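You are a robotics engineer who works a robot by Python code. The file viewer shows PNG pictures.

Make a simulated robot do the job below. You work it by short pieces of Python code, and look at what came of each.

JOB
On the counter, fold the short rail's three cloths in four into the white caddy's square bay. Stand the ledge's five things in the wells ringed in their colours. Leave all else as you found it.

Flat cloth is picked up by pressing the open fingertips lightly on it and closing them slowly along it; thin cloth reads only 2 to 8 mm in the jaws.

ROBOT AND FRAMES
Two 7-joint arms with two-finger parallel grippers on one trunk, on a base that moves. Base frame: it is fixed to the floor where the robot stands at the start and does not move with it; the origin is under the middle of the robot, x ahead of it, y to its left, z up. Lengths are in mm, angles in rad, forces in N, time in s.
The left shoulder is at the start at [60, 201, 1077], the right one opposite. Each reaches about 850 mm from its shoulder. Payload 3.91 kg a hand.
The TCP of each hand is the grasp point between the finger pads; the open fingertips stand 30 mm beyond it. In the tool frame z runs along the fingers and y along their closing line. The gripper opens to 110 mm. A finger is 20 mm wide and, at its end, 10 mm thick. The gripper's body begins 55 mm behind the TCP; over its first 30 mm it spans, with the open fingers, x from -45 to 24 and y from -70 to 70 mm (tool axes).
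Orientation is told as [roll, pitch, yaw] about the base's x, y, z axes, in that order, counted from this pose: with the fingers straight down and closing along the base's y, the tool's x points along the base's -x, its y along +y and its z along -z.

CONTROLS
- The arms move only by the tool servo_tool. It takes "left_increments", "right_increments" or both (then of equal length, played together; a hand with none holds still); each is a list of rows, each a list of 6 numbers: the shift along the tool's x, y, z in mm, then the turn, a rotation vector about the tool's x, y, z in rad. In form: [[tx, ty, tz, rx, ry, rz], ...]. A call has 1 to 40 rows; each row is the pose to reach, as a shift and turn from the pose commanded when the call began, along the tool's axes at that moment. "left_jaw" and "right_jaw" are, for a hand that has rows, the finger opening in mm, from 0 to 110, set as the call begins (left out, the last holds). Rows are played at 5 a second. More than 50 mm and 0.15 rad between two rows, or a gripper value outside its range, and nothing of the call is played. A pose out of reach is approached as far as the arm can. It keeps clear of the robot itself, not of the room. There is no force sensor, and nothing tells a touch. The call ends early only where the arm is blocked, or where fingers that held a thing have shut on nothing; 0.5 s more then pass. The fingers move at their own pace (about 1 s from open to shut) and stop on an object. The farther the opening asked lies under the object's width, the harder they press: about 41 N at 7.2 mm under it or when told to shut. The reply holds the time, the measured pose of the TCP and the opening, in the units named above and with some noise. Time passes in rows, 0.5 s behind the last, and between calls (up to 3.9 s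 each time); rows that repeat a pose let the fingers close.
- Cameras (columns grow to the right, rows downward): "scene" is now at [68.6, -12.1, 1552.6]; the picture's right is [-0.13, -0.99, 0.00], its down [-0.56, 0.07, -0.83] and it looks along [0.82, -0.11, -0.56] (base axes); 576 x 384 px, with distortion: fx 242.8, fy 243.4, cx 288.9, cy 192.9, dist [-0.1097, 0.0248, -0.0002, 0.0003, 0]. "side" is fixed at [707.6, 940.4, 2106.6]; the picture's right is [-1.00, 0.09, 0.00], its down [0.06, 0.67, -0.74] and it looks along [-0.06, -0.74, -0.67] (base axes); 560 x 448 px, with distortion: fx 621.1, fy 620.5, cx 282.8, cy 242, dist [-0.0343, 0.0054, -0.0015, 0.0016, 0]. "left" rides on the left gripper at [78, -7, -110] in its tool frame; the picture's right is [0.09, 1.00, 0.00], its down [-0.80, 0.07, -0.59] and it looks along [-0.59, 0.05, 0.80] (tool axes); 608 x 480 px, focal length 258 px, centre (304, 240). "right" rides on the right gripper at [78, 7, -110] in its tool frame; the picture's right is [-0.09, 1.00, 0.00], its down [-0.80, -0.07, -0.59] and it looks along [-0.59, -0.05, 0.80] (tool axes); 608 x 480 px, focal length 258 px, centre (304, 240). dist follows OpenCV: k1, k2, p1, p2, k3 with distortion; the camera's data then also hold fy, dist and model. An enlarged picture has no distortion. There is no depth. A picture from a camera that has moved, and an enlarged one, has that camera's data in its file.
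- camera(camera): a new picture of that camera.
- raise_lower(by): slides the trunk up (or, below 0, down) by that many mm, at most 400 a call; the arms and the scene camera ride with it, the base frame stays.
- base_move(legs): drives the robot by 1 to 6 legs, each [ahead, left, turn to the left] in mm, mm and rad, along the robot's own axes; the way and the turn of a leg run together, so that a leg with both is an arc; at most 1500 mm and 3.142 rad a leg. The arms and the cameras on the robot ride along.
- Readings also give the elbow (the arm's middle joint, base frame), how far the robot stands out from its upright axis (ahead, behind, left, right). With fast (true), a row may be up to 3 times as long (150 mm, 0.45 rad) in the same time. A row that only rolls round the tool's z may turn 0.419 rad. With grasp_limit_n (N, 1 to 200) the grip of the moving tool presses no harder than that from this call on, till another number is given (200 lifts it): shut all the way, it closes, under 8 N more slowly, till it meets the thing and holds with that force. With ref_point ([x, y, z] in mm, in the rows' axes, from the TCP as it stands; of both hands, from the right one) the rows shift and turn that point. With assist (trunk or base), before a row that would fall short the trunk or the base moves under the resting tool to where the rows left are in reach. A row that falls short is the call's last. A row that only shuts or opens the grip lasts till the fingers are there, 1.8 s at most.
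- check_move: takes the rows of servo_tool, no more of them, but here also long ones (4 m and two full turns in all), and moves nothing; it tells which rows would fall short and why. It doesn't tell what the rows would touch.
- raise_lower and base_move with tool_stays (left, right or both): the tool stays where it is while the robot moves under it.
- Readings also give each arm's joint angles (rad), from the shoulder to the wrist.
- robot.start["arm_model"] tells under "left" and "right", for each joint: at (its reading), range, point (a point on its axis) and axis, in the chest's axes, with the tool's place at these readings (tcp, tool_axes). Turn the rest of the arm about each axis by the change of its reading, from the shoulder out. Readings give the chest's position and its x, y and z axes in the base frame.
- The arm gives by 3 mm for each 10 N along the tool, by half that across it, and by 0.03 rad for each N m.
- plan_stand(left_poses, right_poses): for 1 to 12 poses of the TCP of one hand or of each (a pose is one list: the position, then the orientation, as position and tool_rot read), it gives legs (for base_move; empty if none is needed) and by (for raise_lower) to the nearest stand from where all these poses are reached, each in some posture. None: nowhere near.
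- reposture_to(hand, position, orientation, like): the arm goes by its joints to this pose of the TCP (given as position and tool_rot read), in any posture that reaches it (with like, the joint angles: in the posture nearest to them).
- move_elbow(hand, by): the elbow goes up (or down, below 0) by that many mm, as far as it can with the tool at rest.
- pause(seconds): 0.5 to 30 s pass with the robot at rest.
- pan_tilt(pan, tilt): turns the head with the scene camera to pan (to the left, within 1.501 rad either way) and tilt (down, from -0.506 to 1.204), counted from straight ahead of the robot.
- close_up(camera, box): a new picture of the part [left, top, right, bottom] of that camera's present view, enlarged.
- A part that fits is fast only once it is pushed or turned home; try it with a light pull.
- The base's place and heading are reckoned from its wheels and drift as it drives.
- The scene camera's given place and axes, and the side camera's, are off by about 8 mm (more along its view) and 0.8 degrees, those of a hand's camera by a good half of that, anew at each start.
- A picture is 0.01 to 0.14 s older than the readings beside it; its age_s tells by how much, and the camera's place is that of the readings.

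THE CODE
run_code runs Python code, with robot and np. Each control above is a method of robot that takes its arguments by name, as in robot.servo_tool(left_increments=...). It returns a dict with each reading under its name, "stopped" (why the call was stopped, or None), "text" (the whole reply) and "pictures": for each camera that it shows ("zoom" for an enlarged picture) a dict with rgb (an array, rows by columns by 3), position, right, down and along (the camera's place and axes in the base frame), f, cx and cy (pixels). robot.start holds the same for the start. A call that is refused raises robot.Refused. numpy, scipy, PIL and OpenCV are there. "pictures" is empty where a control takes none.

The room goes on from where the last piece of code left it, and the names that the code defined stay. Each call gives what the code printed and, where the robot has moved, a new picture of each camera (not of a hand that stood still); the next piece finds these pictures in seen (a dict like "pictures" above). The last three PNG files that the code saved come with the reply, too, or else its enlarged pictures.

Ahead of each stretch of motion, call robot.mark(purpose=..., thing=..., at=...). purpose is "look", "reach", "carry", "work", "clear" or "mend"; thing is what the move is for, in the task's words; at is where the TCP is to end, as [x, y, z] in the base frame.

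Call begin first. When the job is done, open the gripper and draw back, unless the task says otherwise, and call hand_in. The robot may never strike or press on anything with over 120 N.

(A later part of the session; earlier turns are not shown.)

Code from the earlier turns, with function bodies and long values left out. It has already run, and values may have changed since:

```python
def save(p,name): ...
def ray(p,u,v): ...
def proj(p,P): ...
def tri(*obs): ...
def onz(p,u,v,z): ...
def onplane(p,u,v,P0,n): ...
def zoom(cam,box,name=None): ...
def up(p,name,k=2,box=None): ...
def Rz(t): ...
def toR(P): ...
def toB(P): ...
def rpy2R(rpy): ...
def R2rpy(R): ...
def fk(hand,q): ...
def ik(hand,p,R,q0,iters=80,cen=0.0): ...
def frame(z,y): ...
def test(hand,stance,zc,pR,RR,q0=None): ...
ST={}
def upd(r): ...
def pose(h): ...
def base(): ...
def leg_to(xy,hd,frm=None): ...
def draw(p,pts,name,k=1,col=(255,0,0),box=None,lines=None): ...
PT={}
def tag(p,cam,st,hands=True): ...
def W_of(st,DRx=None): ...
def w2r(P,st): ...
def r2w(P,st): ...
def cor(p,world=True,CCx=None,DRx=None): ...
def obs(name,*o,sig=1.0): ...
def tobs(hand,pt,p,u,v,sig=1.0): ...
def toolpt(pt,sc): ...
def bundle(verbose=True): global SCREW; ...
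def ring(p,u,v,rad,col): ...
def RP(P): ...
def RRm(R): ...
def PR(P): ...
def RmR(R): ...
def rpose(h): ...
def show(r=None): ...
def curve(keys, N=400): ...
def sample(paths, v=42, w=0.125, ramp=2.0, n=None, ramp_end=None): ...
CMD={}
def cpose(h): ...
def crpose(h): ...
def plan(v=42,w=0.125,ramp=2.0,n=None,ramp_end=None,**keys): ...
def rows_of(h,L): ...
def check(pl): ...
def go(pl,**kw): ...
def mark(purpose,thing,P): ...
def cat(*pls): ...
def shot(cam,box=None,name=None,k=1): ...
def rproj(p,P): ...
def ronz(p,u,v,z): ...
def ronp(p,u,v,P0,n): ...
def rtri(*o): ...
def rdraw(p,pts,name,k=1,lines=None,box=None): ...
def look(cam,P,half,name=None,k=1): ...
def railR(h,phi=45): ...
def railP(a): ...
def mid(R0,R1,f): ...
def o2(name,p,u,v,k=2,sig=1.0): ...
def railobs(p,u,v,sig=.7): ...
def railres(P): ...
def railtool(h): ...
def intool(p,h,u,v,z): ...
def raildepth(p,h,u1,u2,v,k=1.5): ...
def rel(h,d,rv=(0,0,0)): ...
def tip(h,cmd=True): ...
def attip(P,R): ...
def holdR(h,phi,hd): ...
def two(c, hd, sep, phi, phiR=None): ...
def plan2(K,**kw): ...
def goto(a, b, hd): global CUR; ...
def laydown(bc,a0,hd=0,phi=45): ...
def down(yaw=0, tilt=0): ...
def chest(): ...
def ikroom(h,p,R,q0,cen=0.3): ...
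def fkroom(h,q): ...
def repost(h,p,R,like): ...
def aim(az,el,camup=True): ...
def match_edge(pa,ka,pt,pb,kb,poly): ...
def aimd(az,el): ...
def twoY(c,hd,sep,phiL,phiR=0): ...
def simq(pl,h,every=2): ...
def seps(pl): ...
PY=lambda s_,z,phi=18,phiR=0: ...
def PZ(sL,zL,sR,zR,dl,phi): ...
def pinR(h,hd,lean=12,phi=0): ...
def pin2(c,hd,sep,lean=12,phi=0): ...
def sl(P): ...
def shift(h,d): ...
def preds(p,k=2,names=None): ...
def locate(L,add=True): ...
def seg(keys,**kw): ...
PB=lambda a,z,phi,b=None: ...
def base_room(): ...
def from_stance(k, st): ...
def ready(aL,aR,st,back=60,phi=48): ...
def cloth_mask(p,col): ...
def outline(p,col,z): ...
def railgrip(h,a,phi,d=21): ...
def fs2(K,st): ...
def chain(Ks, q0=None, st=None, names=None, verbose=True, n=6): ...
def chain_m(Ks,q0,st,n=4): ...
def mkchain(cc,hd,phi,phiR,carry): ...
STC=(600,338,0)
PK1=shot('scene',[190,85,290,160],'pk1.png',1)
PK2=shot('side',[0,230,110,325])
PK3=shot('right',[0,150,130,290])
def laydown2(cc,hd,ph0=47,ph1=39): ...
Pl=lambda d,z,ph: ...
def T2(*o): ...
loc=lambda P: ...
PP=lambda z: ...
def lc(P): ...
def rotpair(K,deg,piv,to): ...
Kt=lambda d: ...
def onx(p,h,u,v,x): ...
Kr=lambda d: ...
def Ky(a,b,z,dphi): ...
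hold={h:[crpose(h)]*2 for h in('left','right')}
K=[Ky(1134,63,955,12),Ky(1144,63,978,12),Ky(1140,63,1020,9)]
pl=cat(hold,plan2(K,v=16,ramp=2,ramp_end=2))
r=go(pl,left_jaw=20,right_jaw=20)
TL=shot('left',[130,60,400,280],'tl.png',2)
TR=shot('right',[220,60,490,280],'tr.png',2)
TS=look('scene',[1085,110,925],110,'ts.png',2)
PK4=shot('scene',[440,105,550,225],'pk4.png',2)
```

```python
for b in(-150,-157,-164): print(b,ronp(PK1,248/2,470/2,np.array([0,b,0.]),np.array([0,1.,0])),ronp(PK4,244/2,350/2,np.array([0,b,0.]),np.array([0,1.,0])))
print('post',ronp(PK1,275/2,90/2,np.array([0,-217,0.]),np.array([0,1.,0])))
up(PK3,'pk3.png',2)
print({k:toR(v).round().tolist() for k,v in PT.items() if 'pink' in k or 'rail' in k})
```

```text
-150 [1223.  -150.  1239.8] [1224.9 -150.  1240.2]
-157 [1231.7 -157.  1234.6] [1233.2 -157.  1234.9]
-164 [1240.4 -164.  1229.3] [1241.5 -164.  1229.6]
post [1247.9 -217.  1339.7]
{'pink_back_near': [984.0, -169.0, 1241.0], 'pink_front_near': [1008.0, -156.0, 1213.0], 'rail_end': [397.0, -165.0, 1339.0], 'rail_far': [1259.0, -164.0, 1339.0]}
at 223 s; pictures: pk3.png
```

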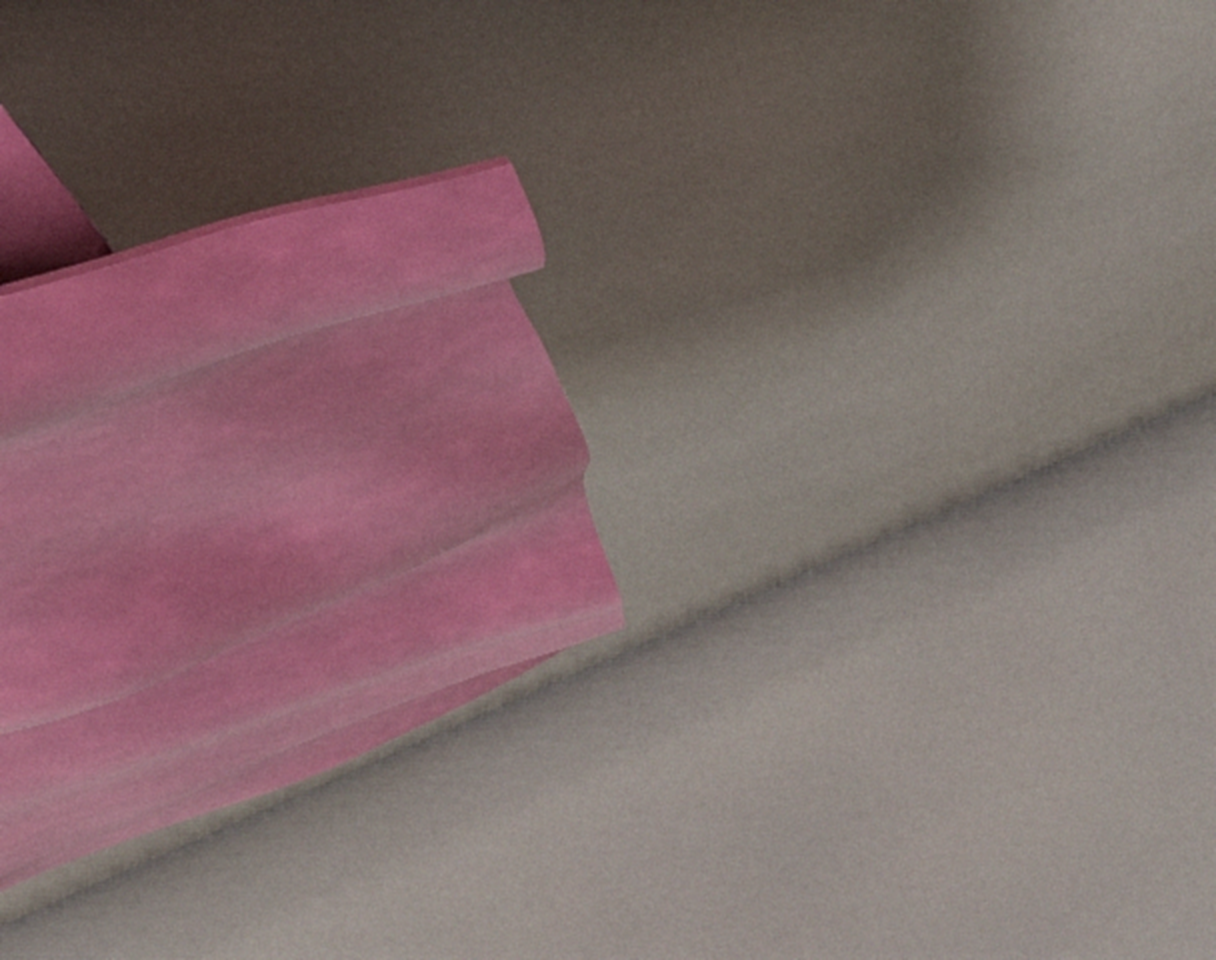

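```python
aL,aR=1203,1004
print(robot.start['text'][:1500] if 'text' in robot.start else '')
def pinkchain(phL,phR):
    K0=(railgrip('left',aL,phL+14,100),railgrip('right',aR,phR-10,100))
    K1=(railgrip('left',aL,phL),railgrip('right',aR,phR))
    K2=(railgrip('left',aL,phL,44),railgrip('right',aR,phR,44))
    return [K0,K1,K2,two([1103,-118,1392],-90,197,38,60),two([1103,-48,1420],-88,197,42,52)]
qs={'left':[0.18,0.7,1.49,1.11,-1.23,1.37,-1.26],'right':[-0.5,0.23,0.41,1.37,-1.15,1.64,-0.28]}
for st in((630,230,-45),(650,220,-45),(660,200,-50),(660,240,-55),(670,220,-40),(680,200,-60),(660,180,-40)):
    print(st,{k:[float(x) for x in v] for k,v in chain_m(pinkchain(30,72),qs,st).items()})
```

```text
time: 0.0
left_position: [474.0, 199.1, 999.4]
left_tool_rot: [0.0, 0.0, 0.0]
left_width: 110.1
left_joint angles: [-0.14, 0.49, -0.037, 1.689, -0.387, 1.033, 0.319]
left_elbow: [218.0, 283.0, 1365.0]
right_position: [350.5, -141.1, 1149.4]
right_tool_rot: [0.0, -0.002, -0.004]
right_width: 110.1
right_joint angles: [1.454, -0.476, 1.55, 1.799, 0.131, 1.384, 0.063]
right_elbow: [42.0, -160.0, 1412.0]
trunk travel left (down, up): [-521.0, 69.0]
robot x, y, heading: [1.6, 0.4, -0.003]
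stands out: [520.0, 290.0, 350.0, 290.0]
chest position: [1.6, 0.4, 1076.8]
chest axes: [[1.0, 0.0, -0.0015], [0.0, 1.0, -0.0003], [0.0015, 0.0003, 1.0]]
head pan, tilt: [-0.129, 0.597]
(630, 230, -45) {'l': [0.7, 0.05, 1.65, 2.49, 142.0], 'r': [0.78, 0.39, 1.82, 0.35, 3.0]}
(650, 220, -45) {'l': [0.66, 0.05, 1.62, 2.3, 69.0], 'r': [0.72, 0.56, 1.83, 0.27, 1.0]}
(660, 200, -50) {'l': [0.58, 0.5, 1.59, 1.94, 0.0], 'r': [0.76, 0.49, 1.83, 0.3, 2.0]}
(660, 240, -55) {'l': [0.57, 0.38, 1.58, 1.97, 0.0], 'r': [0.81, 0.43, 1.77, 0.34, 2.0]}
(670, 220, -40) {'l': [0.7, 0.05, 1.6, 2.31, 85.0], 'r': [0.59, 0.79, 1.82, 0.22, 0.0]}
(680, 200, -60) {'l': [0.52, 0.82, 1.57, 1.77, 0.0], 'r': [0.82, 0.45, 1.82, 0.33, 2.0]}
(660, 180, -40) {'l': [0.67, 0.22, 1.61, 2.09, 0.0], 'r': [0.64, 0.65, 1.82, 0.24, 1.0]}
at 223 s; pictures: none, as the robot has not moved
```

```python
STP=(660,205,-54)
def readyP(phL,phR): return (attip(railP(aL)-45*railR('left',phL)[:,2]+[0,60,15],railR('left',phL)),attip(railP(aR)-45*railR('right',phR)[:,2]+[0,60,15],railR('right',phR)))
RD=fs2(readyP(46,58),STP)
print([(p+30*R[:,2]).round().tolist() for p,R in RD],[np.round(R[:,2],2).tolist() for p,R in RD])
K0=(crpose('left'),crpose('right'))
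qq=chain([K0,RD],n=12)
chain([readyP(46,58)]+pinkchain(30,72),qq,STP);
```

```text
[[1144.0, 596.0, 1385.0], [1020.0, 441.0, 1378.0]] [[0.57, -0.43, -0.69], [0.68, -0.51, -0.53]]
left 0 [-0.37, 1.46, 0.96, 0.51, -0.92, 1.61, -0.69] min q2 1.46 |q6| 1.61 err 0 [974.0, 423.0, 1214.0]
left 1 [0.96, 0.56, 1.76, 1.05, -0.77, 1.46, -1.87] min q2 0.55 |q6| 1.38 err 0 [771.0, 764.0, 1358.0]
right 0 [0.33, 0.83, 0.42, 1.09, -0.43, 1.49, -1.45] min q2 0.83 |q6| 1.49 err 0 [889.0, -31.0, 1323.0]
right 1 [-1.14, 0.88, 0.21, 0.78, -1.33, 1.99, -0.06] min q2 0.40 |q6| 1.20 err 0 [767.0, 275.0, 1421.0]
left 0 [0.96, 0.56, 1.76, 1.05, -0.77, 1.46, -1.87] min q2 0.56 |q6| 1.46 err 0 [1112.0, 327.0, 1358.0]
left 1 [0.67, 0.59, 1.58, 0.89, -0.86, 1.52, -1.86] min q2 0.56 |q6| 1.47 err 0 [1114.0, 274.0, 1362.0]
left 2 [0.29, 0.74, 1.32, 0.66, -1.04, 1.7, -1.89] min q2 0.61 |q6| 1.55 err 0 [1107.0, 183.0, 1352.0]
left 3 [0.25, 0.72, 1.32, 0.58, -1.04, 1.76, -1.91] min q2 0.72 |q6| 1.71 err 0 [1100.0, 181.0, 1359.0]
left 4 [0.48, 0.6, 1.46, 0.73, -0.92, 1.67, -1.89] min q2 0.60 |q6| 1.67 err 0 [1104.0, 239.0, 1370.0]
left 5 [0.85, 0.47, 1.68, 0.88, -0.75, 1.64, -1.89] min q2 0.47 |q6| 1.64 err 0 [1092.0, 315.0, 1382.0]
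right 0 [-1.14, 0.88, 0.21, 0.78, -1.33, 1.99, -0.06] min q2 0.88 |q6| 1.99 err 0 [719.0, 34.0, 1421.0]
right 1 [-1.08, 0.84, 0.19, 0.9, -1.37, 1.91, -0.03] min q2 0.84 |q6| 1.91 err 0 [710.0, 17.0, 1427.0]
right 2 [-0.98, 0.79, 0.12, 1.17, -1.49, 1.74, 0.13] min q2 0.79 |q6| 1.74 err 0 [699.0, -10.0, 1430.0]
right 3 [-1.02, 0.8, 0.13, 1.15, -1.48, 1.78, 0.12] min q2 0.79 |q6| 1.74 err 0 [701.0, -0.0, 1430.0]
right 4 [-1.07, 0.85, 0.18, 0.78, -1.37, 1.91, -0.13] min q2 0.80 |q6| 1.80 err 0 [713.0, 14.0, 1425.0]
right 5 [-1.28, 0.98, -0.24, 0.4, -0.98, 1.99, -0.35] min q2 0.86 |q6| 1.94 err 3 [734.0, 82.0, 1408.0]
at 223 s; pictures: none, as the robot has not moved
```

```python
b0=base_room();qq={h:np.array(ST[h+'_joint angles']) for h in('left','right')}
for fr in np.linspace(0,1,9)[1:]:
    st=b0+(np.array(STP)-b0)*fr
    qq=chain([K0],qq,st,names=['%.2f'%fr],verbose=(round(fr*8)%2==0))
def rdy(h,a,phi,back,dz): 
    R=railR(h,phi);return attip(railP(a)-45*R[:,2]+[0,back,dz],R)
Ks=[K0,two([1120,70,1180],-35,160,30,35),(rdy('left',aL-15,42,110,-25),rdy('right',aR+10,62,110,-55)),(rdy('left',aL,36,30,12),rdy('right',aR,70,40,0)),(railgrip('left',aL,30),railgrip('right',aR,72)),
two([1103,-120,1378],-90,197,36,68),two([1103,-50,1385],-88,197,42,64),two([1090,20,1290],-70,197,44,52),two([1080,130,1160],-35,197,43,43)]
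chain(Ks,qq,STP);
```

```text
left 0.25 [0.1, 1.18, 0.98, 1.12, -0.89, 1.42, -0.47] min q2 1.18 |q6| 1.42 err 0 [1043.0, 471.0, 1248.0]
right 0.25 [0.03, 1.02, 0.46, 0.94, -0.48, 1.55, -1.38] min q2 1.02 |q6| 1.55 err 0 [886.0, -48.0, 1300.0]
left 0.50 [0.52, 0.93, 1.04, 1.51, -0.84, 1.29, -0.39] min q2 0.93 |q6| 1.29 err 0 [1077.0, 483.0, 1281.0]
right 0.50 [-0.27, 1.23, 0.49, 0.73, -0.51, 1.64, -1.37] min q2 1.23 |q6| 1.64 err 0 [882.0, -46.0, 1274.0]
left 0.75 [1.03, 0.68, 1.16, 1.8, -0.73, 1.16, -0.44] min q2 0.68 |q6| 1.16 err 0 [1078.0, 473.0, 1323.0]
right 0.75 [-0.58, 1.45, 0.52, 0.41, -0.53, 1.77, -1.42] min q2 1.45 |q6| 1.77 err 0 [877.0, -21.0, 1239.0]
left 1.00 [1.73, 0.45, 1.41, 2.02, -0.55, 1.04, -0.67] min q2 0.45 |q6| 1.04 err 0 [1042.0, 432.0, 1375.0]
right 1.00 [-0.96, 1.79, 0.5, 0.05, -0.5, 1.99, -1.6] min q2 1.79 |q6| 1.99 err 88 [872.0, 48.0, 1163.0]
left 0 [1.73, 0.45, 1.41, 2.02, -0.55, 1.04, -0.67] min q2 0.45 |q6| 1.04 err 0 [1042.0, 432.0, 1375.0]
left 1 [2.23, 0.58, 2.5, 2.08, -1.0, 1.26, -0.85] min q2 0.30 |q6| 1.01 err 0 [983.0, 501.0, 1355.0]
left 2 [1.31, 0.48, 1.88, 1.27, -0.6, 1.4, -1.93] min q2 0.48 |q6| 1.25 err 0 [1081.0, 384.0, 1369.0]
left 3 [0.48, 0.56, 1.35, 0.73, -0.83, 1.68, -1.92] min q2 0.46 |q6| 1.42 err 0 [1097.0, 247.0, 1379.0]
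left 4 [0.28, 0.71, 1.22, 0.66, -0.95, 1.68, -1.9] min q2 0.58 |q6| 1.67 err 0 [1102.0, 186.0, 1359.0]
left 5 [0.47, 0.58, 1.34, 0.75, -0.84, 1.65, -1.91] min q2 0.58 |q6| 1.65 err 0 [1099.0, 242.0, 1376.0]
left 6 [1.03, 0.43, 1.64, 1.05, -0.6, 1.48, -1.93] min q2 0.43 |q6| 1.48 err 0 [1079.0, 343.0, 1387.0]
left 7 [2.01, 0.55, 2.38, 1.73, -0.7, 1.14, -1.61] min q2 0.38 |q6| 1.14 err 0 [1017.0, 480.0, 1355.0]
left 8 [2.23, 1.1, 2.55, 2.39, -1.2, 1.46, -0.81] min q2 0.61 |q6| 1.11 err 52 [975.0, 584.0, 1202.0]
right 0 [-0.96, 1.79, 0.47, 0.05, -0.46, 1.99, -1.59] min q2 1.79 |q6| 1.99 err 88 [872.0, 46.0, 1162.0]
right 1 [-1.01, 0.71, 0.16, 1.43, -0.82, 1.02, -0.43] min q2 0.71 |q6| 1.02 err 0 [674.0, -9.0, 1443.0]
right 2 [-1.38, 0.95, -0.19, 0.97, -1.02, 1.83, 0.14] min q2 0.71 |q6| 1.13 err 0 [715.0, 103.0, 1416.0]
right 3 [-1.34, 0.86, -0.27, 1.04, -1.16, 1.75, 0.05] min q2 0.86 |q6| 1.75 err 0 [697.0, 82.0, 1431.0]
right 4 [-1.22, 0.81, -0.31, 1.17, -1.23, 1.56, 0.09] min q2 0.81 |q6| 1.56 err 0 [693.0, 46.0, 1437.0]
right 5 [-1.28, 0.83, -0.28, 0.96, -1.16, 1.71, -0.05] min q2 0.81 |q6| 1.58 err 0 [696.0, 63.0, 1434.0]
right 6 [-1.36, 0.87, -0.23, 0.85, -1.1, 1.83, -0.09] min q2 0.84 |q6| 1.73 err 0 [699.0, 87.0, 1429.0]
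right 7 [-1.35, 0.66, -0.09, 1.32, -0.96, 1.52, 0.06] min q2 0.66 |q6| 1.52 err 0 [641.0, 56.0, 1458.0]
right 8 [-1.22, 0.6, 0.06, 1.74, -0.99, 0.9, -0.08] min q2 0.60 |q6| 0.90 err 0 [633.0, 26.0, 1461.0]
at 223 s; pictures: none, as the robot has not moved
```

```python
def simseq(steps,q0):
    # steps: list of (K,st); returns margins
    out={}
    for i,h in enumerate(('left','right')):
        q=np.array(q0[h]);Q=[];me=0;EB=[]
        for K,st in steps:
            k=K[i] if st is None else from_stance(K[i],st)
            q,ep,er,P=ikroom(h,k[0],k[1],q,cen=0);Q.append(q);me=max(me,ep);E=P[3]
            if st is not None:
                b=base_room();E=np.r_[st[:2],0]+Rz(np.radians(st[2]-b[2]))@(E-np.r_[b[:2],0])
            EB.append(E)
        Q=np.array(Q);EB=np.array(EB)
        out[h]=dict(q1=round(float(abs(Q[:,0]).max()),2),q2=round(float(Q[:,1].min()),2),q3=round(float(abs(Q[:,2]).max()),2),q4=round(float(Q[:,3].min()),2),q6min=round(float(abs(Q[:,5]).min()),2),q6=round(float(abs(Q[:,5]).max()),2),err=round(me),eb=round(EB[:,1].min()),q=q)
    return out
def interp(Ka,Kb,n): return [tuple((a[0]+(b[0]-a[0])*f,mid(a[1],b[1],f)) for a,b in zip(Ka,Kb)) for f in np.linspace(0,1,n+1)[1:]]
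q00={h:np.array(ST[h+'_joint angles']) for h in('left','right')}
PRE=(rdy('left',aL,36,30,12),rdy('right',aR,70,40,0));GR_=(railgrip('left',aL,30),railgrip('right',aR,72))
for STP in((655,215,-50),):
  for c,hd,phL,phR in(([1110,60,1290],-55,40,50),([1130,60,1290],-60,40,55),([1130,30,1300],-70,40,60),([1150,80,1270],-50,40,55),([1140,40,1280],-60,35,65),([1120,10,1320],-80,40,62)):
    W=two(c,hd,197,phL,phR)
    steps=[(k,None) for k in interp(K0,W,6)]+[(W,b0+(np.array(STP)-b0)*fr) for fr in np.linspace(0,1,7)[1:]]+[(k,STP) for k in interp(W,PRE,4)+interp(PRE,GR_,2)]
    o=simseq(steps,q00);print(c,hd,phL,phR)
    for h in o: print('   ',h,{k:v for k,v in o[h].items() if k!='q'},o[h]['q'].round(1))
```

```text
[1110, 60, 1290] -55 40 50
    left {'q1': 1.98, 'q2': 0.25, 'q3': 2.42, 'q4': 0.45, 'q6min': 1.08, 'q6': 1.71, 'err': 0, 'eb': 172} [ 0.1  0.8  1.1  0.4 -0.9  1.7 -2. ]
    right {'q1': 0.99, 'q2': -0.02, 'q3': 0.76, 'q4': 1.08, 'q6min': 1.14, 'q6': 1.99, 'err': 0, 'eb': -49} [-0.8  0.8  0.3  1.2 -1.6  1.8  0.1]
[1130, 60, 1290] -60 40 55
    left {'q1': 1.99, 'q2': 0.23, 'q3': 2.29, 'q4': 0.08, 'q6min': 1.08, 'q6': 1.7, 'err': 0, 'eb': 173} [ 0.1  0.8  1.   0.4 -0.9  1.7 -2. ]
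    right {'q1': 0.99, 'q2': 0.09, 'q3': 0.66, 'q4': 1.08, 'q6min': 1.14, 'q6': 1.99, 'err': 0, 'eb': -35} [-0.8  0.8  0.3  1.2 -1.6  1.8  0.1]
[1130, 30, 1300] -70 40 60
    left {'q1': 1.84, 'q2': 0.19, 'q3': 2.01, 'q4': 0.05, 'q6min': 1.14, 'q6': 1.7, 'err': 219, 'eb': 173} [ 0.   0.8  1.   0.4 -0.9  1.7 -2. ]
    right {'q1': 0.99, 'q2': 0.15, 'q3': 0.58, 'q4': 1.08, 'q6min': 1.18, 'q6': 1.99, 'err': 0, 'eb': -35} [-0.8  0.8  0.3  1.2 -1.6  1.8  0.1]
[1150, 80, 1270] -50 40 55
    left {'q1': 2.12, 'q2': 0.2, 'q3': 2.37, 'q4': 0.45, 'q6min': 1.01, 'q6': 1.7, 'err': 0, 'eb': 172} [ 0.1  0.8  1.1  0.4 -0.9  1.7 -2. ]
    right {'q1': 0.99, 'q2': 0.08, 'q3': 0.65, 'q4': 1.08, 'q6min': 1.07, 'q6': 1.99, 'err': 0, 'eb': -35} [-0.8  0.8  0.3  1.2 -1.6  1.8  0.1]
[1140, 40, 1280] -60 35 65
    left {'q1': 1.95, 'q2': 0.13, 'q3': 2.11, 'q4': 0.05, 'q6min': 1.13, 'q6': 1.7, 'err': 170, 'eb': 173} [ 0.1  0.8  1.   0.4 -0.9  1.7 -2. ]
    right {'q1': 0.99, 'q2': 0.11, 'q3': 0.62, 'q4': 1.08, 'q6min': 1.06, 'q6': 1.99, 'err': 0, 'eb': -35} [-0.8  0.8  0.3  1.2 -1.6  1.8  0.1]
[1120, 10, 1320] -80 40 62
    left {'q1': 1.45, 'q2': 0.27, 'q3': 1.65, 'q4': 0.05, 'q6min': 1.23, 'q6': 1.99, 'err': 356, 'eb': 173} [ 0.   0.8  1.   0.4 -0.9  1.7 -2. ]
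    right {'q1': 1.01, 'q2': 0.2, 'q3': 0.52, 'q4': 1.08, 'q6min': 1.23, 'q6': 1.99, 'err': 0, 'eb': -35} [-0.8  0.8  0.3  1.2 -1.6  1.8  0.1]
at 223 s; pictures: none, as the robot has not moved
```

```python
def path(Ks,st,n=4):
    out=[]
    for a,b in zip(Ks[:-1],Ks[1:]): out+=[(k,st) for k in interp(a,b,n)]
    return out
def to_stance(K,stA,stB):
    Rr=Rz(np.radians(stB[2]-stA[2]));return tuple((np.r_[stB[:2],0]+Rr@(p-np.r_[stA[:2],0]),Rr@R) for p,R in K)
def rep(o):
    for h in o: print('   ',h,{k:v for k,v in o[h].items() if k!='q'},o[h]['q'].round(1))
    return {h:o[h]['q'] for h in o}
for STP in((660,205,-54),(665,215,-58),(660,200,-50)):
    print(STP)
    RDY=(rdy('left',aL,42,65,-5),rdy('right',aR,68,60,-25))
    RD=fs2(RDY,STP)
    q=rep(simseq(path([K0,RD],None,10),q00))
    CAR=two([1100,-25,1345],-84,197,44,62)
    q=rep(simseq(path([RDY,PRE,GR_,two([1103,-122,1368],-90,197,36,70),two([1103,-65,1368],-88,197,42,66),CAR],STP),q))
    C2_=to_stance(CAR,STP,STC)
    ff=Rz(np.radians(50))@np.array([1.,0,0]);c_=np.array([1132,570,900.])-40*ff
    q=rep(simseq(path([C2_,two([1120,570,1200],10,197,45,50),two(c_+ff*122+[0,0,190],50,197,47),two(c_+ff*150+[0,0,130],50,197,47),two(c_+[0,0,15],50,197,39)],STC),q))
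```

```text
(660, 205, -54)
    left {'q1': 0.94, 'q2': 0.55, 'q3': 1.71, 'q4': 0.82, 'q6min': 1.42, 'q6': 1.53, 'err': 0, 'eb': 489} [ 0.9  0.6  1.7  1.1 -0.8  1.5 -1.9]
    right {'q1': 1.12, 'q2': 0.4, 'q3': 0.43, 'q4': 1.07, 'q6min': 1.11, 'q6': 1.95, 'err': 0, 'eb': -19} [-1.1  0.9  0.2  1.1 -1.4  2.   0.2]
    left {'q1': 1.4, 'q2': 0.51, 'q3': 2.0, 'q4': 0.66, 'q6min': 1.35, 'q6': 1.7, 'err': 0, 'eb': 183} [ 1.4  0.5  2.   1.3 -0.7  1.4 -1.8]
    right {'q1': 1.14, 'q2': 0.79, 'q3': 0.31, 'q4': 0.97, 'q6min': 1.76, 'q6': 1.95, 'err': 0, 'eb': -18} [-1.1  0.8  0.3  1.  -1.4  1.9  0.1]
    left {'q1': 2.23, 'q2': -1.22, 'q3': 2.04, 'q4': 1.53, 'q6min': 0.01, 'q6': 1.17, 'err': 42, 'eb': 324} [ 2.1 -1.2  2.   2.3 -0.3 -0.1 -0. ]
    right {'q1': 1.01, 'q2': 0.69, 'q3': 0.79, 'q4': 0.79, 'q6min': 0.31, 'q6': 1.71, 'err': 0, 'eb': 137} [-0.2  1.2  0.4  1.5 -1.4  0.3 -1. ]
(665, 215, -58)
    left {'q1': 1.08, 'q2': 0.51, 'q3': 1.78, 'q4': 0.84, 'q6min': 1.4, 'q6': 1.53, 'err': 0, 'eb': 492} [ 1.1  0.5  1.8  1.1 -0.7  1.5 -1.9]
    right {'q1': 1.14, 'q2': 0.4, 'q3': 0.43, 'q4': 1.06, 'q6min': 1.09, 'q6': 1.92, 'err': 0, 'eb': -19} [-1.1  0.9  0.3  1.1 -1.4  1.9  0.2]
    left {'q1': 1.54, 'q2': 0.48, 'q3': 2.09, 'q4': 0.72, 'q6min': 1.35, 'q6': 1.69, 'err': 0, 'eb': 189} [ 1.5  0.5  2.1  1.4 -0.7  1.3 -1.8]
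    right {'q1': 1.15, 'q2': 0.82, 'q3': 0.32, 'q4': 0.95, 'q6min': 1.72, 'q6': 1.91, 'err': 0, 'eb': -5} [-1.2  0.8  0.3  1.  -1.4  1.9  0.1]
    left {'q1': 2.23, 'q2': -1.22, 'q3': 2.11, 'q4': 1.55, 'q6min': 0.01, 'q6': 1.18, 'err': 43, 'eb': 324} [ 2.1 -1.2  2.   2.3 -0.3 -0.1 -0. ]
    right {'q1': 1.02, 'q2': 0.69, 'q3': 0.79, 'q4': 0.79, 'q6min': 0.31, 'q6': 1.68, 'err': 0, 'eb': 138} [-0.2  1.2  0.4  1.5 -1.4  0.3 -1. ]
(660, 200, -50)
    left {'q1': 0.79, 'q2': 0.58, 'q3': 1.65, 'q4': 0.79, 'q6min': 1.43, 'q6': 1.54, 'err': 0, 'eb': 484} [ 0.8  0.6  1.6  1.  -0.8  1.5 -1.9]
    right {'q1': 1.09, 'q2': 0.39, 'q3': 0.43, 'q4': 1.11, 'q6min': 1.12, 'q6': 1.98, 'err': 0, 'eb': -19} [-1.1  0.8  0.2  1.1 -1.4  2.   0.2]
    left {'q1': 1.23, 'q2': 0.53, 'q3': 1.9, 'q4': 0.58, 'q6min': 1.35, 'q6': 1.72, 'err': 0, 'eb': 177} [ 1.2  0.5  1.9  1.3 -0.7  1.3 -1.8]
    right {'q1': 1.11, 'q2': 0.75, 'q3': 0.3, 'q4': 1.01, 'q6min': 1.79, 'q6': 1.98, 'err': 0, 'eb': -30} [-1.1  0.8  0.3  1.1 -1.4  2.   0.1]
    left {'q1': 2.23, 'q2': -1.22, 'q3': 2.04, 'q4': 1.51, 'q6min': 0.01, 'q6': 1.17, 'err': 42, 'eb': 324} [ 2.1 -1.2  2.   2.3 -0.3 -0.1 -0. ]
    right {'q1': 0.99, 'q2': 0.68, 'q3': 0.79, 'q4': 0.79, 'q6min': 0.31, 'q6': 1.73, 'err': 0, 'eb': 137} [-0.2  1.2  0.4  1.5 -1.4  0.3 -0.9]
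at 223 s; pictures: none, as the robot has not moved
```

```python
STP=(662,208,-55)
RDY=(rdy('left',aL,42,65,-5),rdy('right',aR,68,60,-25));RD=fs2(RDY,STP)
qa=rep(simseq(path([K0,RD],None,10),q00))
CAR=two([1118,-30,1345],-88,197,42,62)
qb=rep(simseq(path([RDY,PRE,GR_,two([1103,-122,1368],-90,197,36,70),two([1108,-70,1368],-89,197,40,66),CAR],STP),qa))
C2_=to_stance(CAR,STP,STC);print([(p+30*R[:,2]).round().tolist() for p,R in C2_])
for W in (two([1150,520,1200],-8,197,42,50),two([1180,540,1200],0,197,42,50),two([1160,500,1170],-5,197,40,48),two([1190,520,1160],5,197,42,48)):
    print((W[0][0]+30*W[0][1][:,2]).round())
    rep(simseq(path([C2_,W,two(c_+ff*122+[0,0,190],50,197,47),two(c_+ff*150+[0,0,130],50,197,47),two(c_+[0,0,15],50,197,39)],STC,6),qb))
```

```text
left {'q1': 0.97, 'q2': 0.54, 'q3': 1.73, 'q4': 0.82, 'q6min': 1.41, 'q6': 1.53, 'err': 0, 'eb': 490} [ 1.   0.5  1.7  1.1 -0.8  1.5 -1.9]
    right {'q1': 1.12, 'q2': 0.4, 'q3': 0.43, 'q4': 1.07, 'q6min': 1.1, 'q6': 1.94, 'err': 0, 'eb': -19} [-1.1  0.9  0.2  1.1 -1.4  1.9  0.2]
    left {'q1': 1.25, 'q2': 0.52, 'q3': 1.87, 'q4': 0.67, 'q6min': 1.44, 'q6': 1.7, 'err': 0, 'eb': 185} [ 1.2  0.5  1.9  1.2 -0.7  1.4 -1.9]
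    right {'q1': 1.16, 'q2': 0.8, 'q3': 0.28, 'q4': 0.87, 'q6min': 1.75, 'q6': 1.98, 'err': 0, 'eb': -15} [-1.2  0.9  0.3  0.9 -1.4  2.   0.1]
[[1110.0, 658.0, 1345.0], [1003.0, 492.0, 1345.0]]
[1164.  618. 1200.]
    left {'q1': 1.31, 'q2': 0.27, 'q3': 1.85, 'q4': 1.32, 'q6min': 0.72, 'q6': 1.41, 'err': 0, 'eb': 717} [ 0.5  0.9  0.7  2.3 -2.   1.4  0.9]
    right {'q1': 1.08, 'q2': 0.7, 'q3': 0.8, 'q4': 0.79, 'q6min': 0.32, 'q6': 1.86, 'err': 0, 'eb': 135} [-0.1  1.2  0.4  1.5 -1.4  0.3 -0.9]
[1180.  638. 1200.]
    left {'q1': 1.3, 'q2': 0.3, 'q3': 1.84, 'q4': 1.32, 'q6min': 0.79, 'q6': 1.4, 'err': 0, 'eb': 721} [ 0.5  0.9  0.7  2.3 -2.   1.4  0.9]
    right {'q1': 1.07, 'q2': 0.75, 'q3': 0.8, 'q4': 0.79, 'q6min': 0.32, 'q6': 1.83, 'err': 0, 'eb': 135} [-0.1  1.2  0.4  1.5 -1.4  0.3 -0.9]
[1169.  598. 1170.]
    left {'q1': 1.3, 'q2': 0.31, 'q3': 1.84, 'q4': 1.34, 'q6min': 0.76, 'q6': 1.38, 'err': 0, 'eb': 719} [ 0.5  0.9  0.7  2.3 -2.   1.4  0.9]
    right {'q1': 1.06, 'q2': 0.68, 'q3': 0.8, 'q4': 0.79, 'q6min': 0.32, 'q6': 1.84, 'err': 0, 'eb': 135} [-0.1  1.2  0.4  1.5 -1.4  0.3 -0.9]
[1181.  618. 1160.]
    left {'q1': 1.32, 'q2': 0.34, 'q3': 1.84, 'q4': 1.35, 'q6min': 0.79, 'q6': 1.38, 'err': 0, 'eb': 719} [ 0.5  0.9  0.7  2.3 -2.   1.4  0.9]
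    right {'q1': 1.05, 'q2': 0.73, 'q3': 0.8, 'q4': 0.79, 'q6min': 0.32, 'q6': 1.81, 'err': 0, 'eb': 135} [-0.1  1.2  0.4  1.5 -1.4  0.3 -0.9]
at 223 s; pictures: none, as the robot has not moved
```

```python
for u,v in((445,598),(425,680),(403,748)): print(ronp(TS,u/2,v/2,np.array([1020,0,0.]),np.array([1.,0,0])))
E0=shot('scene',None,'e0.png',2)
print('cab foot',ronz(E0,600/2,707/2,0),ronz(E0,400/2,706/2,0))
print('counter back',ronz(E0,500/2,350/2,900))
pl=plan(left=[RD[0]],right=[RD[1]],v=42,ramp=3)
print(len(pl['left']),seps(pl));check(pl)
```

```text
[1020.   160.1  709.9]
[1020.   156.6  547.2]
[1020.   158.   378.5]
cab foot [1060.6  247.     0. ] [1062.4  838.7    0. ]
counter back [1595.9  493.4  900. ]
17 [80, 83, 88, 94, 102, 110, 119, 128, 137, 146, 156, 166, 176, 187, 195, 201, 202]
17 rows: every row is in reach
at 223 s; pictures: scene, side, e0.png
```

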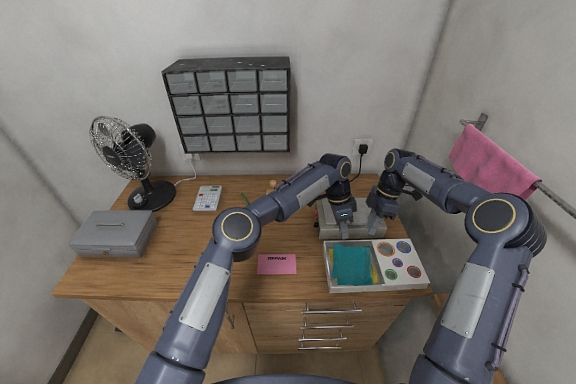

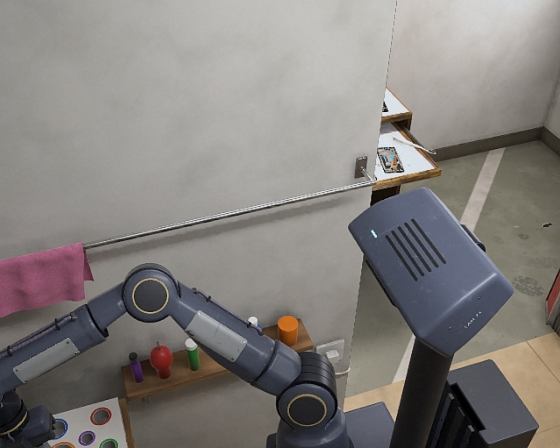

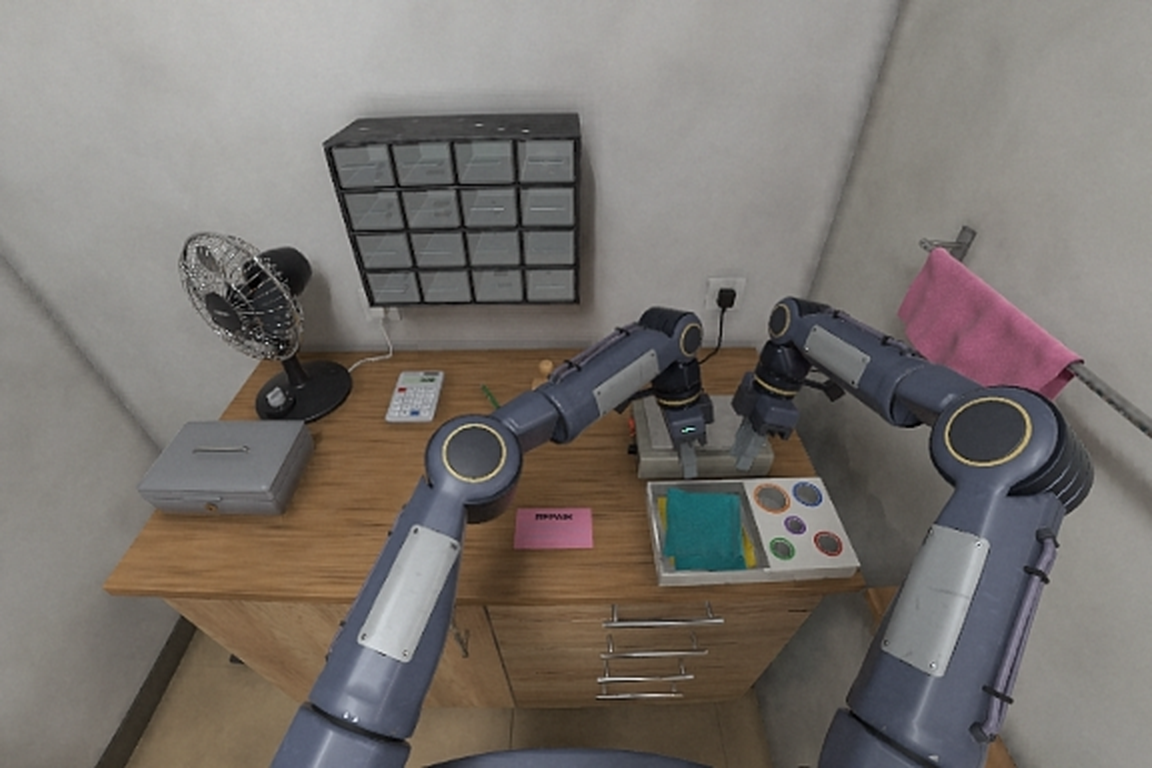

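```python
for STP in((648,195,-55),(645,185,-56),(648,200,-60)):
    print(STP)
    RD=fs2(RDY,STP)
    qa=rep(simseq(path([K0,RD],None,10),q00))
    qb=rep(simseq(path([RDY,PRE,GR_,two([1103,-122,1368],-90,197,36,70),two([1108,-70,1368],-89,197,40,66),CAR],STP),qa))
```

```text
(648, 195, -55)
    left {'q1': 1.01, 'q2': 0.54, 'q3': 1.74, 'q4': 0.83, 'q6min': 1.41, 'q6': 1.53, 'err': 0, 'eb': 492} [ 1.   0.6  1.7  1.1 -0.8  1.5 -1.9]
    right {'q1': 1.16, 'q2': 0.41, 'q3': 0.43, 'q4': 0.98, 'q6min': 1.11, 'q6': 1.95, 'err': 0, 'eb': -18} [-1.2  0.9  0.2  1.  -1.4  2.   0.1]
    left {'q1': 1.27, 'q2': 0.53, 'q3': 1.87, 'q4': 0.66, 'q6min': 1.46, 'q6': 1.72, 'err': 0, 'eb': 179} [ 1.3  0.6  1.9  1.2 -0.7  1.5 -1.9]
    right {'q1': 1.2, 'q2': 0.85, 'q3': 0.25, 'q4': 0.76, 'q6min': 1.77, 'q6': 1.99, 'err': 0, 'eb': -17} [-1.2  1.   0.3  0.8 -1.4  2.   0. ]
(645, 185, -56)
    left {'q1': 1.09, 'q2': 0.53, 'q3': 1.8, 'q4': 0.84, 'q6min': 1.41, 'q6': 1.53, 'err': 0, 'eb': 494} [ 1.1  0.5  1.8  1.1 -0.7  1.5 -1.9]
    right {'q1': 1.19, 'q2': 0.41, 'q3': 0.43, 'q4': 0.94, 'q6min': 1.1, 'q6': 1.96, 'err': 0, 'eb': -18} [-1.2  1.   0.2  0.9 -1.4  2.   0.1]
    left {'q1': 1.36, 'q2': 0.52, 'q3': 1.93, 'q4': 0.71, 'q6min': 1.48, 'q6': 1.72, 'err': 0, 'eb': 181} [ 1.4  0.6  1.9  1.2 -0.7  1.5 -2. ]
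    right {'q1': 1.24, 'q2': 0.87, 'q3': 0.24, 'q4': 0.7, 'q6min': 1.78, 'q6': 1.99, 'err': 0, 'eb': -19} [-1.2  1.   0.2  0.7 -1.4  2.  -0. ]
(648, 200, -60)
    left {'q1': 1.21, 'q2': 0.49, 'q3': 1.85, 'q4': 0.86, 'q6min': 1.39, 'q6': 1.53, 'err': 0, 'eb': 497} [ 1.2  0.5  1.9  1.1 -0.7  1.5 -1.9]
    right {'q1': 1.2, 'q2': 0.41, 'q3': 0.44, 'q4': 0.92, 'q6min': 1.09, 'q6': 1.92, 'err': 0, 'eb': -18} [-1.2  1.   0.2  0.9 -1.4  1.9  0.1]
    left {'q1': 1.48, 'q2': 0.5, 'q3': 1.99, 'q4': 0.75, 'q6min': 1.47, 'q6': 1.7, 'err': 0, 'eb': 185} [ 1.5  0.5  2.   1.2 -0.7  1.5 -1.9]
    right {'q1': 1.25, 'q2': 0.9, 'q3': 0.27, 'q4': 0.69, 'q6min': 1.73, 'q6': 1.96, 'err': 0, 'eb': -3} [-1.2  1.   0.3  0.7 -1.4  2.  -0. ]
at 223 s; pictures: none, as the robot has not moved
```

```python
STP=(650,202,-57);RD=fs2(RDY,STP)
pl=plan(left=[RD[0]],right=[RD[1]],v=42,ramp=3)
mark('reach','pink cloth',railgrip('left',aL,30)[0])
r=go(pl,left_jaw=32,right_jaw=32)
if r['stopped'] is None:
    r=goto(*STP)
    E0=shot('scene',None,'e0.png',2); FLf=shot('left',None,'fl.png',2); FRf=shot('right',None,'fr.png',2)
    print(preds(E0,2)); print(preds(FLf,2)); print(preds(FRf,2))
```

```text
left err tool [-1.5 -2.9 -0.1] rot [-0.005, -0.003, -0.004]
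right err tool [-0.2  1.4 -0.3] rot [0.003, 0.003, -0.002]
leg [114.619, -89.575, -0.974]
left room [1207.4  -37.  1387.7] z [0.0, -0.67, -0.74] y [0.01, -0.74, 0.67] w 31.8 q [1.07, 0.58, 1.85, 1.09, -0.83, 1.53, -1.85] elb [1115.  330. 1349.]
right room [1010.1  -26.  1341.1] z [0.01, -0.93, -0.37] y [-0.01, 0.37, -0.93] w 32.4 q [-1.24, 0.92, 0.05, 1.0, -1.31, 1.86, 0.12] elb [ 710.   66. 1419.]
base [658.4 203.3] -56.53 chest 1139.1 t 231.0 out [540.0, 290.0, 530.0, 290.0]
{'blue_top': [730, 611], 'cFM': [360, 554], 'cFR': [426, 492], 'cNM': [439, 618], 'cNR': [504, 543], 'cNRb': [506, 554], 'green_top': [627, 562], 'ledge_farfront': [523, 554], 'ledge_nearback': [821, 663], 'ledge_nearfront': [803, 724], 'orange_top': [786, 661], 'pink_back_near': [520, 375], 'pink_front_near': [499, 392], 'purple_top': [553, 514], 'rail_far': [348, 244], 'red_ball': [583, 544], 'red_tip': [585, 523], 'teal_front_far': [544, 418], 'teal_front_near': [737, 494], 'w_blue': [425, 517], 'w_green': [435, 588], 'w_orange': [397, 548], 'w_purple': [432, 556], 'w_red': [468, 547], 'pen_tip': [22, 734], 'card_FR': [223, 725], 'card_NR': [255, 767]}
{'blue_top': [456, 622], 'cFM': [101, 230], 'cFR': [317, 219], 'cNM': [191, 436], 'cNR': [354, 397], 'cNRb': [342, 384], 'green_top': [439, 534], 'ledge_farfront': [361, 396], 'ledge_nearback': [460, 614], 'ledge_nearfront': [411, 641], 'mount': [621, 870], 'orange_top': [446, 633], 'pink_back_near': [576, 553], 'pink_front_near': [543, 517], 'purple_top': [435, 446], 'rail_end': [591, 902], 'rail_far': [773, 188], 'red_ball': [426, 480], 'red_tip': [450, 503], 'teal_front_far': [536, 576], 'teal_front_near': [546, 720], 'w_blue': [281, 266], 'w_green': [214, 392], 'w_orange': [192, 280], 'w_purple': [245, 342], 'w_red': [307, 368], 'wallfoot': [311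, 451]}
{'cFR': [1067, 435], 'cNR': [1199, 184], 'pink_back_near': [682, 225], 'pink_front_near': [744, 273], 'purple_top': [1068, 83], 'rail_far': [571, 648], 'teal_front_far': [765, 104], 'w_blue': [1147, 416]}
at 231 s; pictures: scene, right, left, side, e0.png, fl.png, fr.png
```

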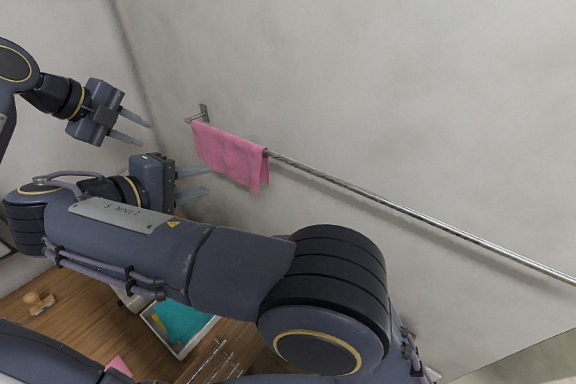

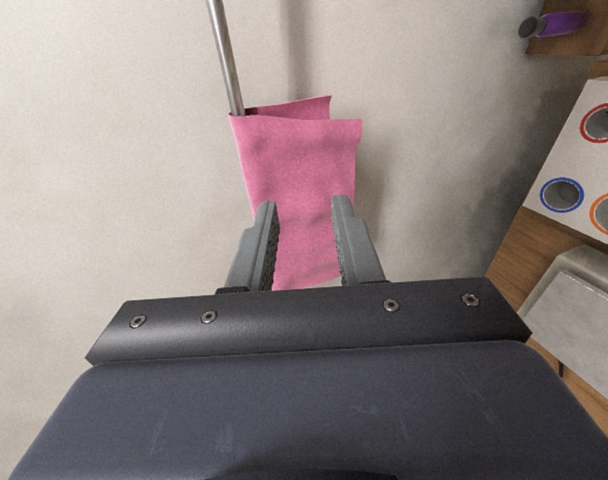

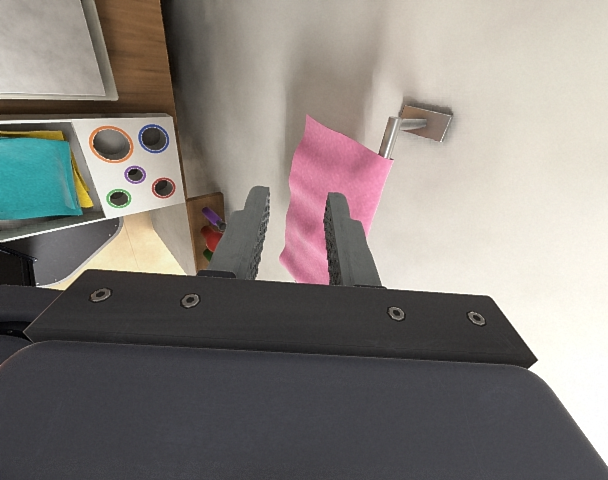

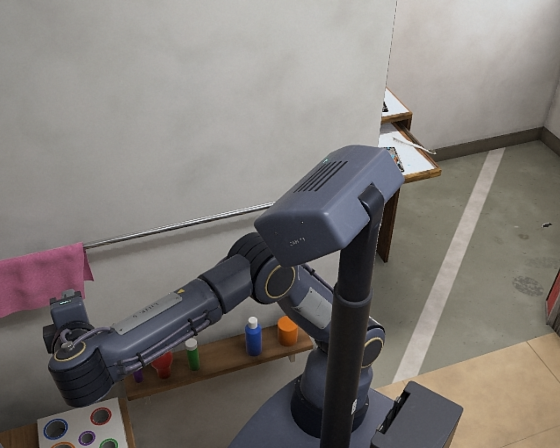

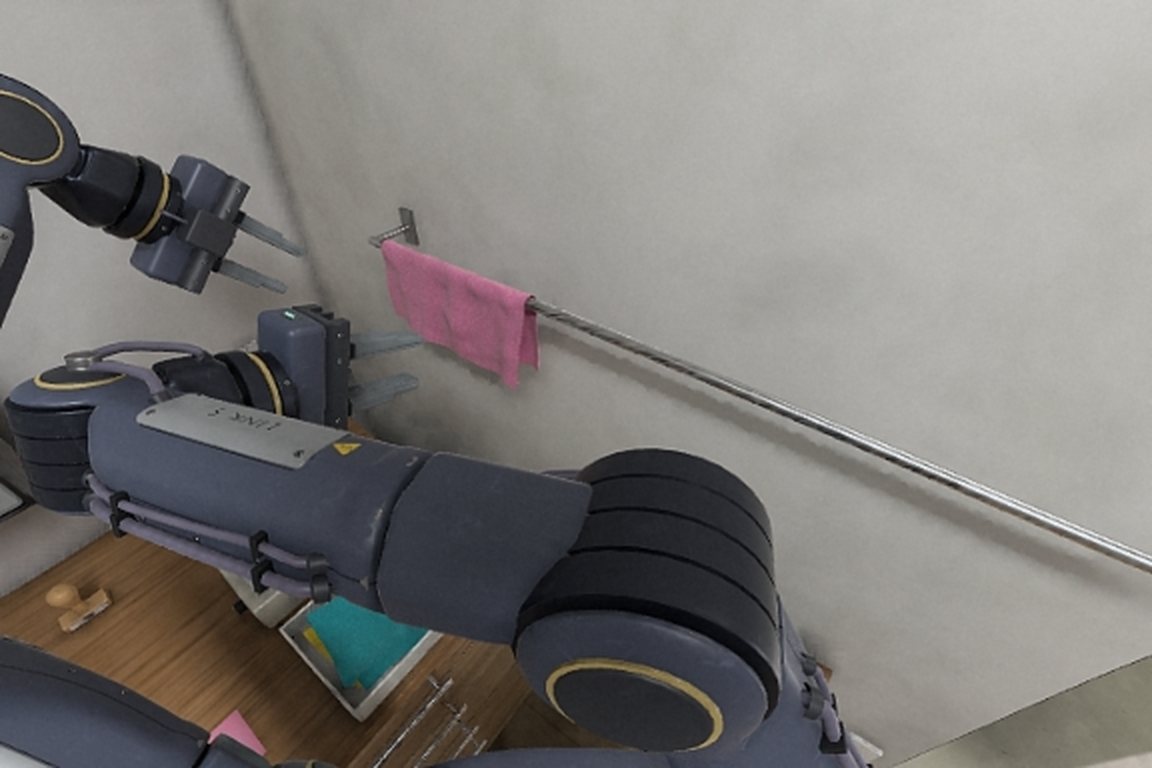

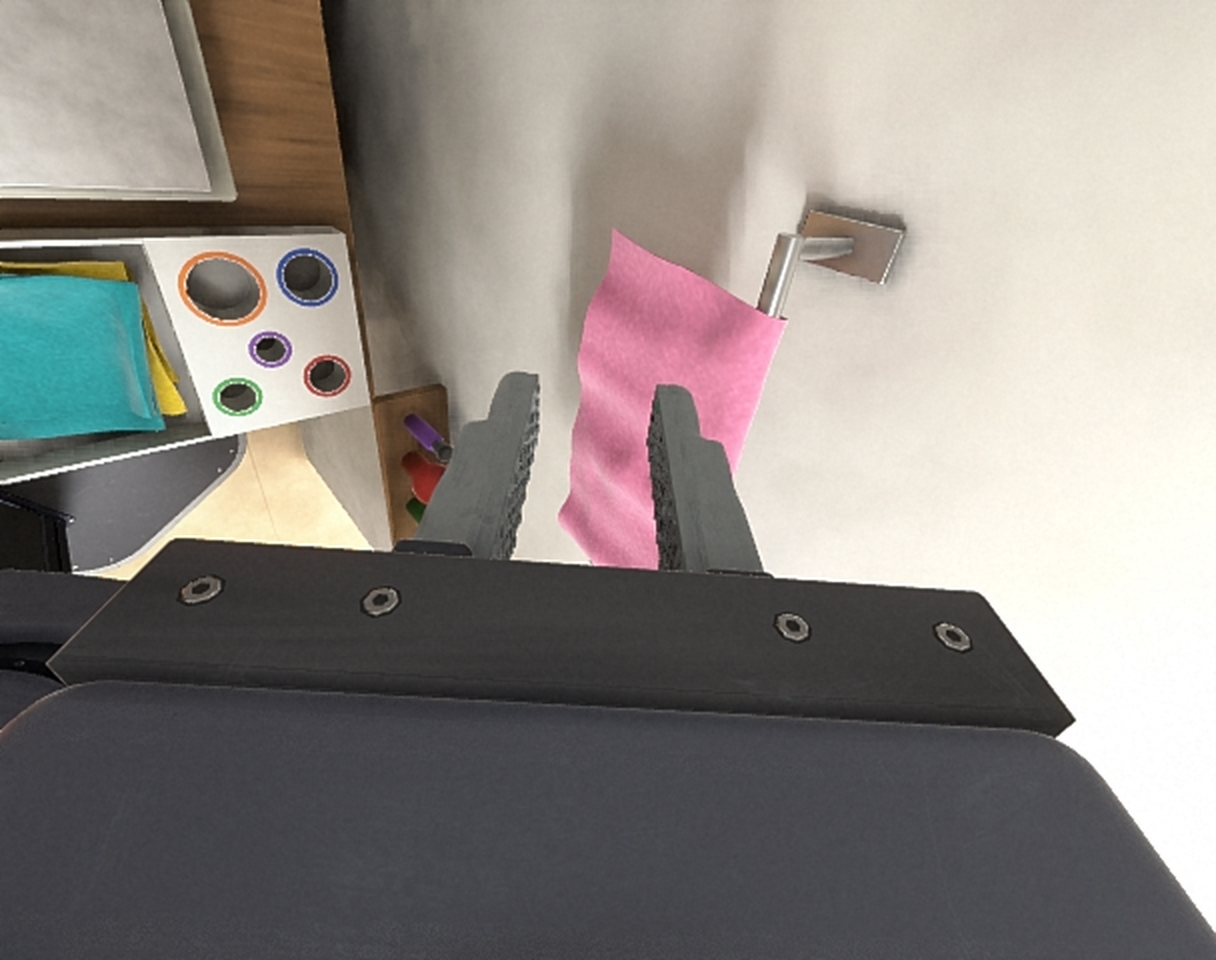

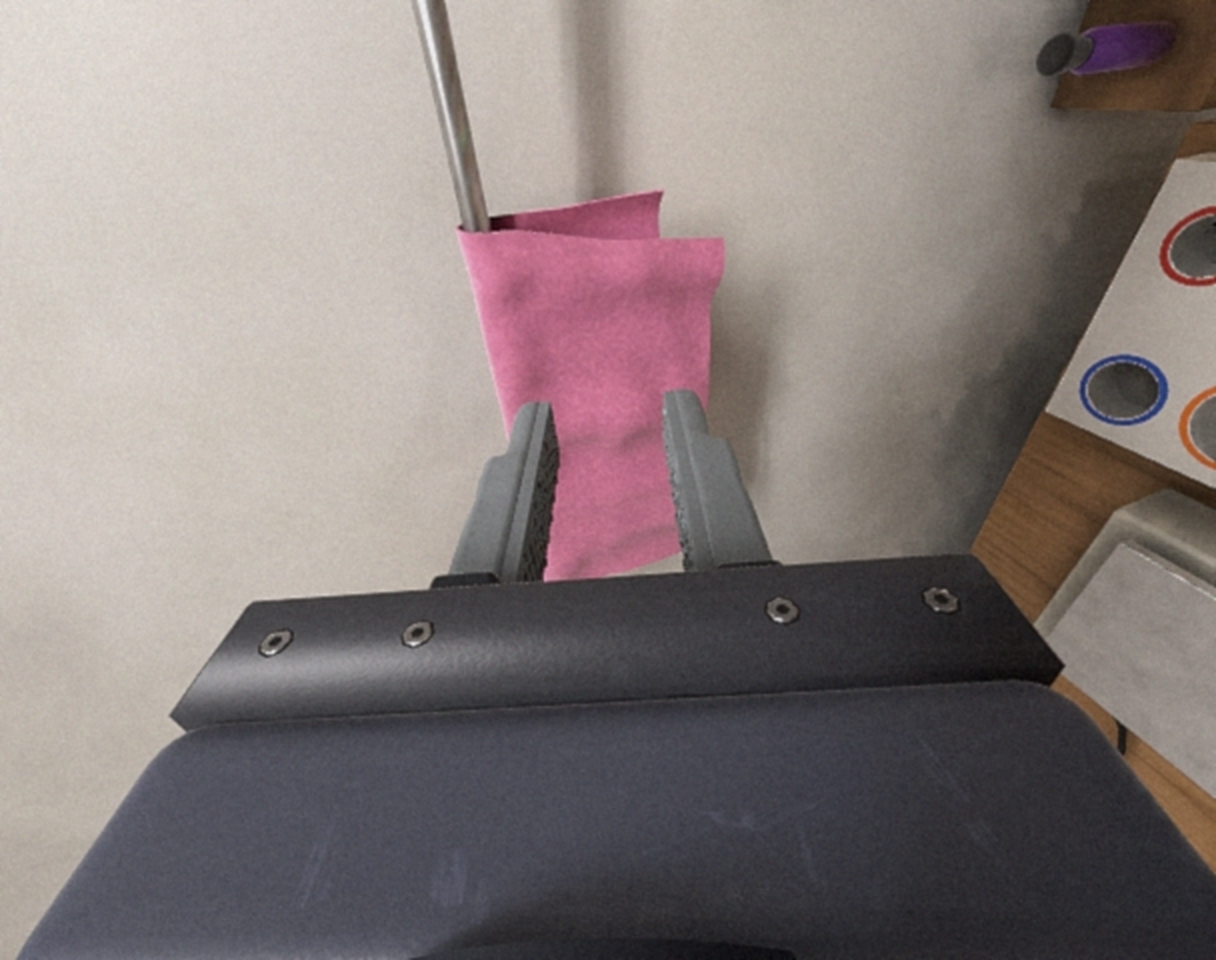

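```python
L=[('w_blue',FLf,307,277,2),('w_red',FLf,327,375,2),('w_orange',FLf,222,288,2),('w_purple',FLf,270,349,2),('w_green',FLf,237,397,2),('cFR',FLf,345,234,2),('cNR',FLf,368,405,2),('cFM',FLf,142,238,2),('cNM',FLf,212,437,2),('rail_far',FLf,790,235,2),
('w_blue',FRf,1123,390,2),('cFR',FRf,1045,411,2),('cNR',FRf,1176,160,2),('purple_top',FRf,1055,55,2),('pink_back_near',FRf,663,191,2),('pink_front_near',FRf,724,238,2),
('rail_far',E0,372,241,2),('pink_back_near',E0,537,370,2),('pink_front_near',E0,517,388,2),('card_FR',E0,237,710,2),('card_NR',E0,266,753,2)]
locate(L,add=False);print(base_room());CMD.clear()
for h in('left','right'): print(h,rpose(h)[0],railtool(h))
TL=shot('left',[280,90,440,210],'tl.png',2); TR=shot('right',[200,50,380,170],'tr.png',2); TS=shot('scene',[175,100,285,205],'ts.png',2)
```

```text
shift [-0.   3.3] 1.95 res mm [1.1 0.3 1.8 1.3 2.  2.  3.  1.1 2.3 5.7 0.6 1.3 3.7 0.8 3.1 3.3 4.3 3.5 2.7 2.3 0.8]
[659.2 206.6 -54.6]
left [1216.1  -15.  1387.7] [ -6.2  77.3 136.6]
right [1018.5  -10.7 1341.1] [  6.3 -54.9 143.5]
at 231 s; pictures: tl.png, tr.png, ts.png
```

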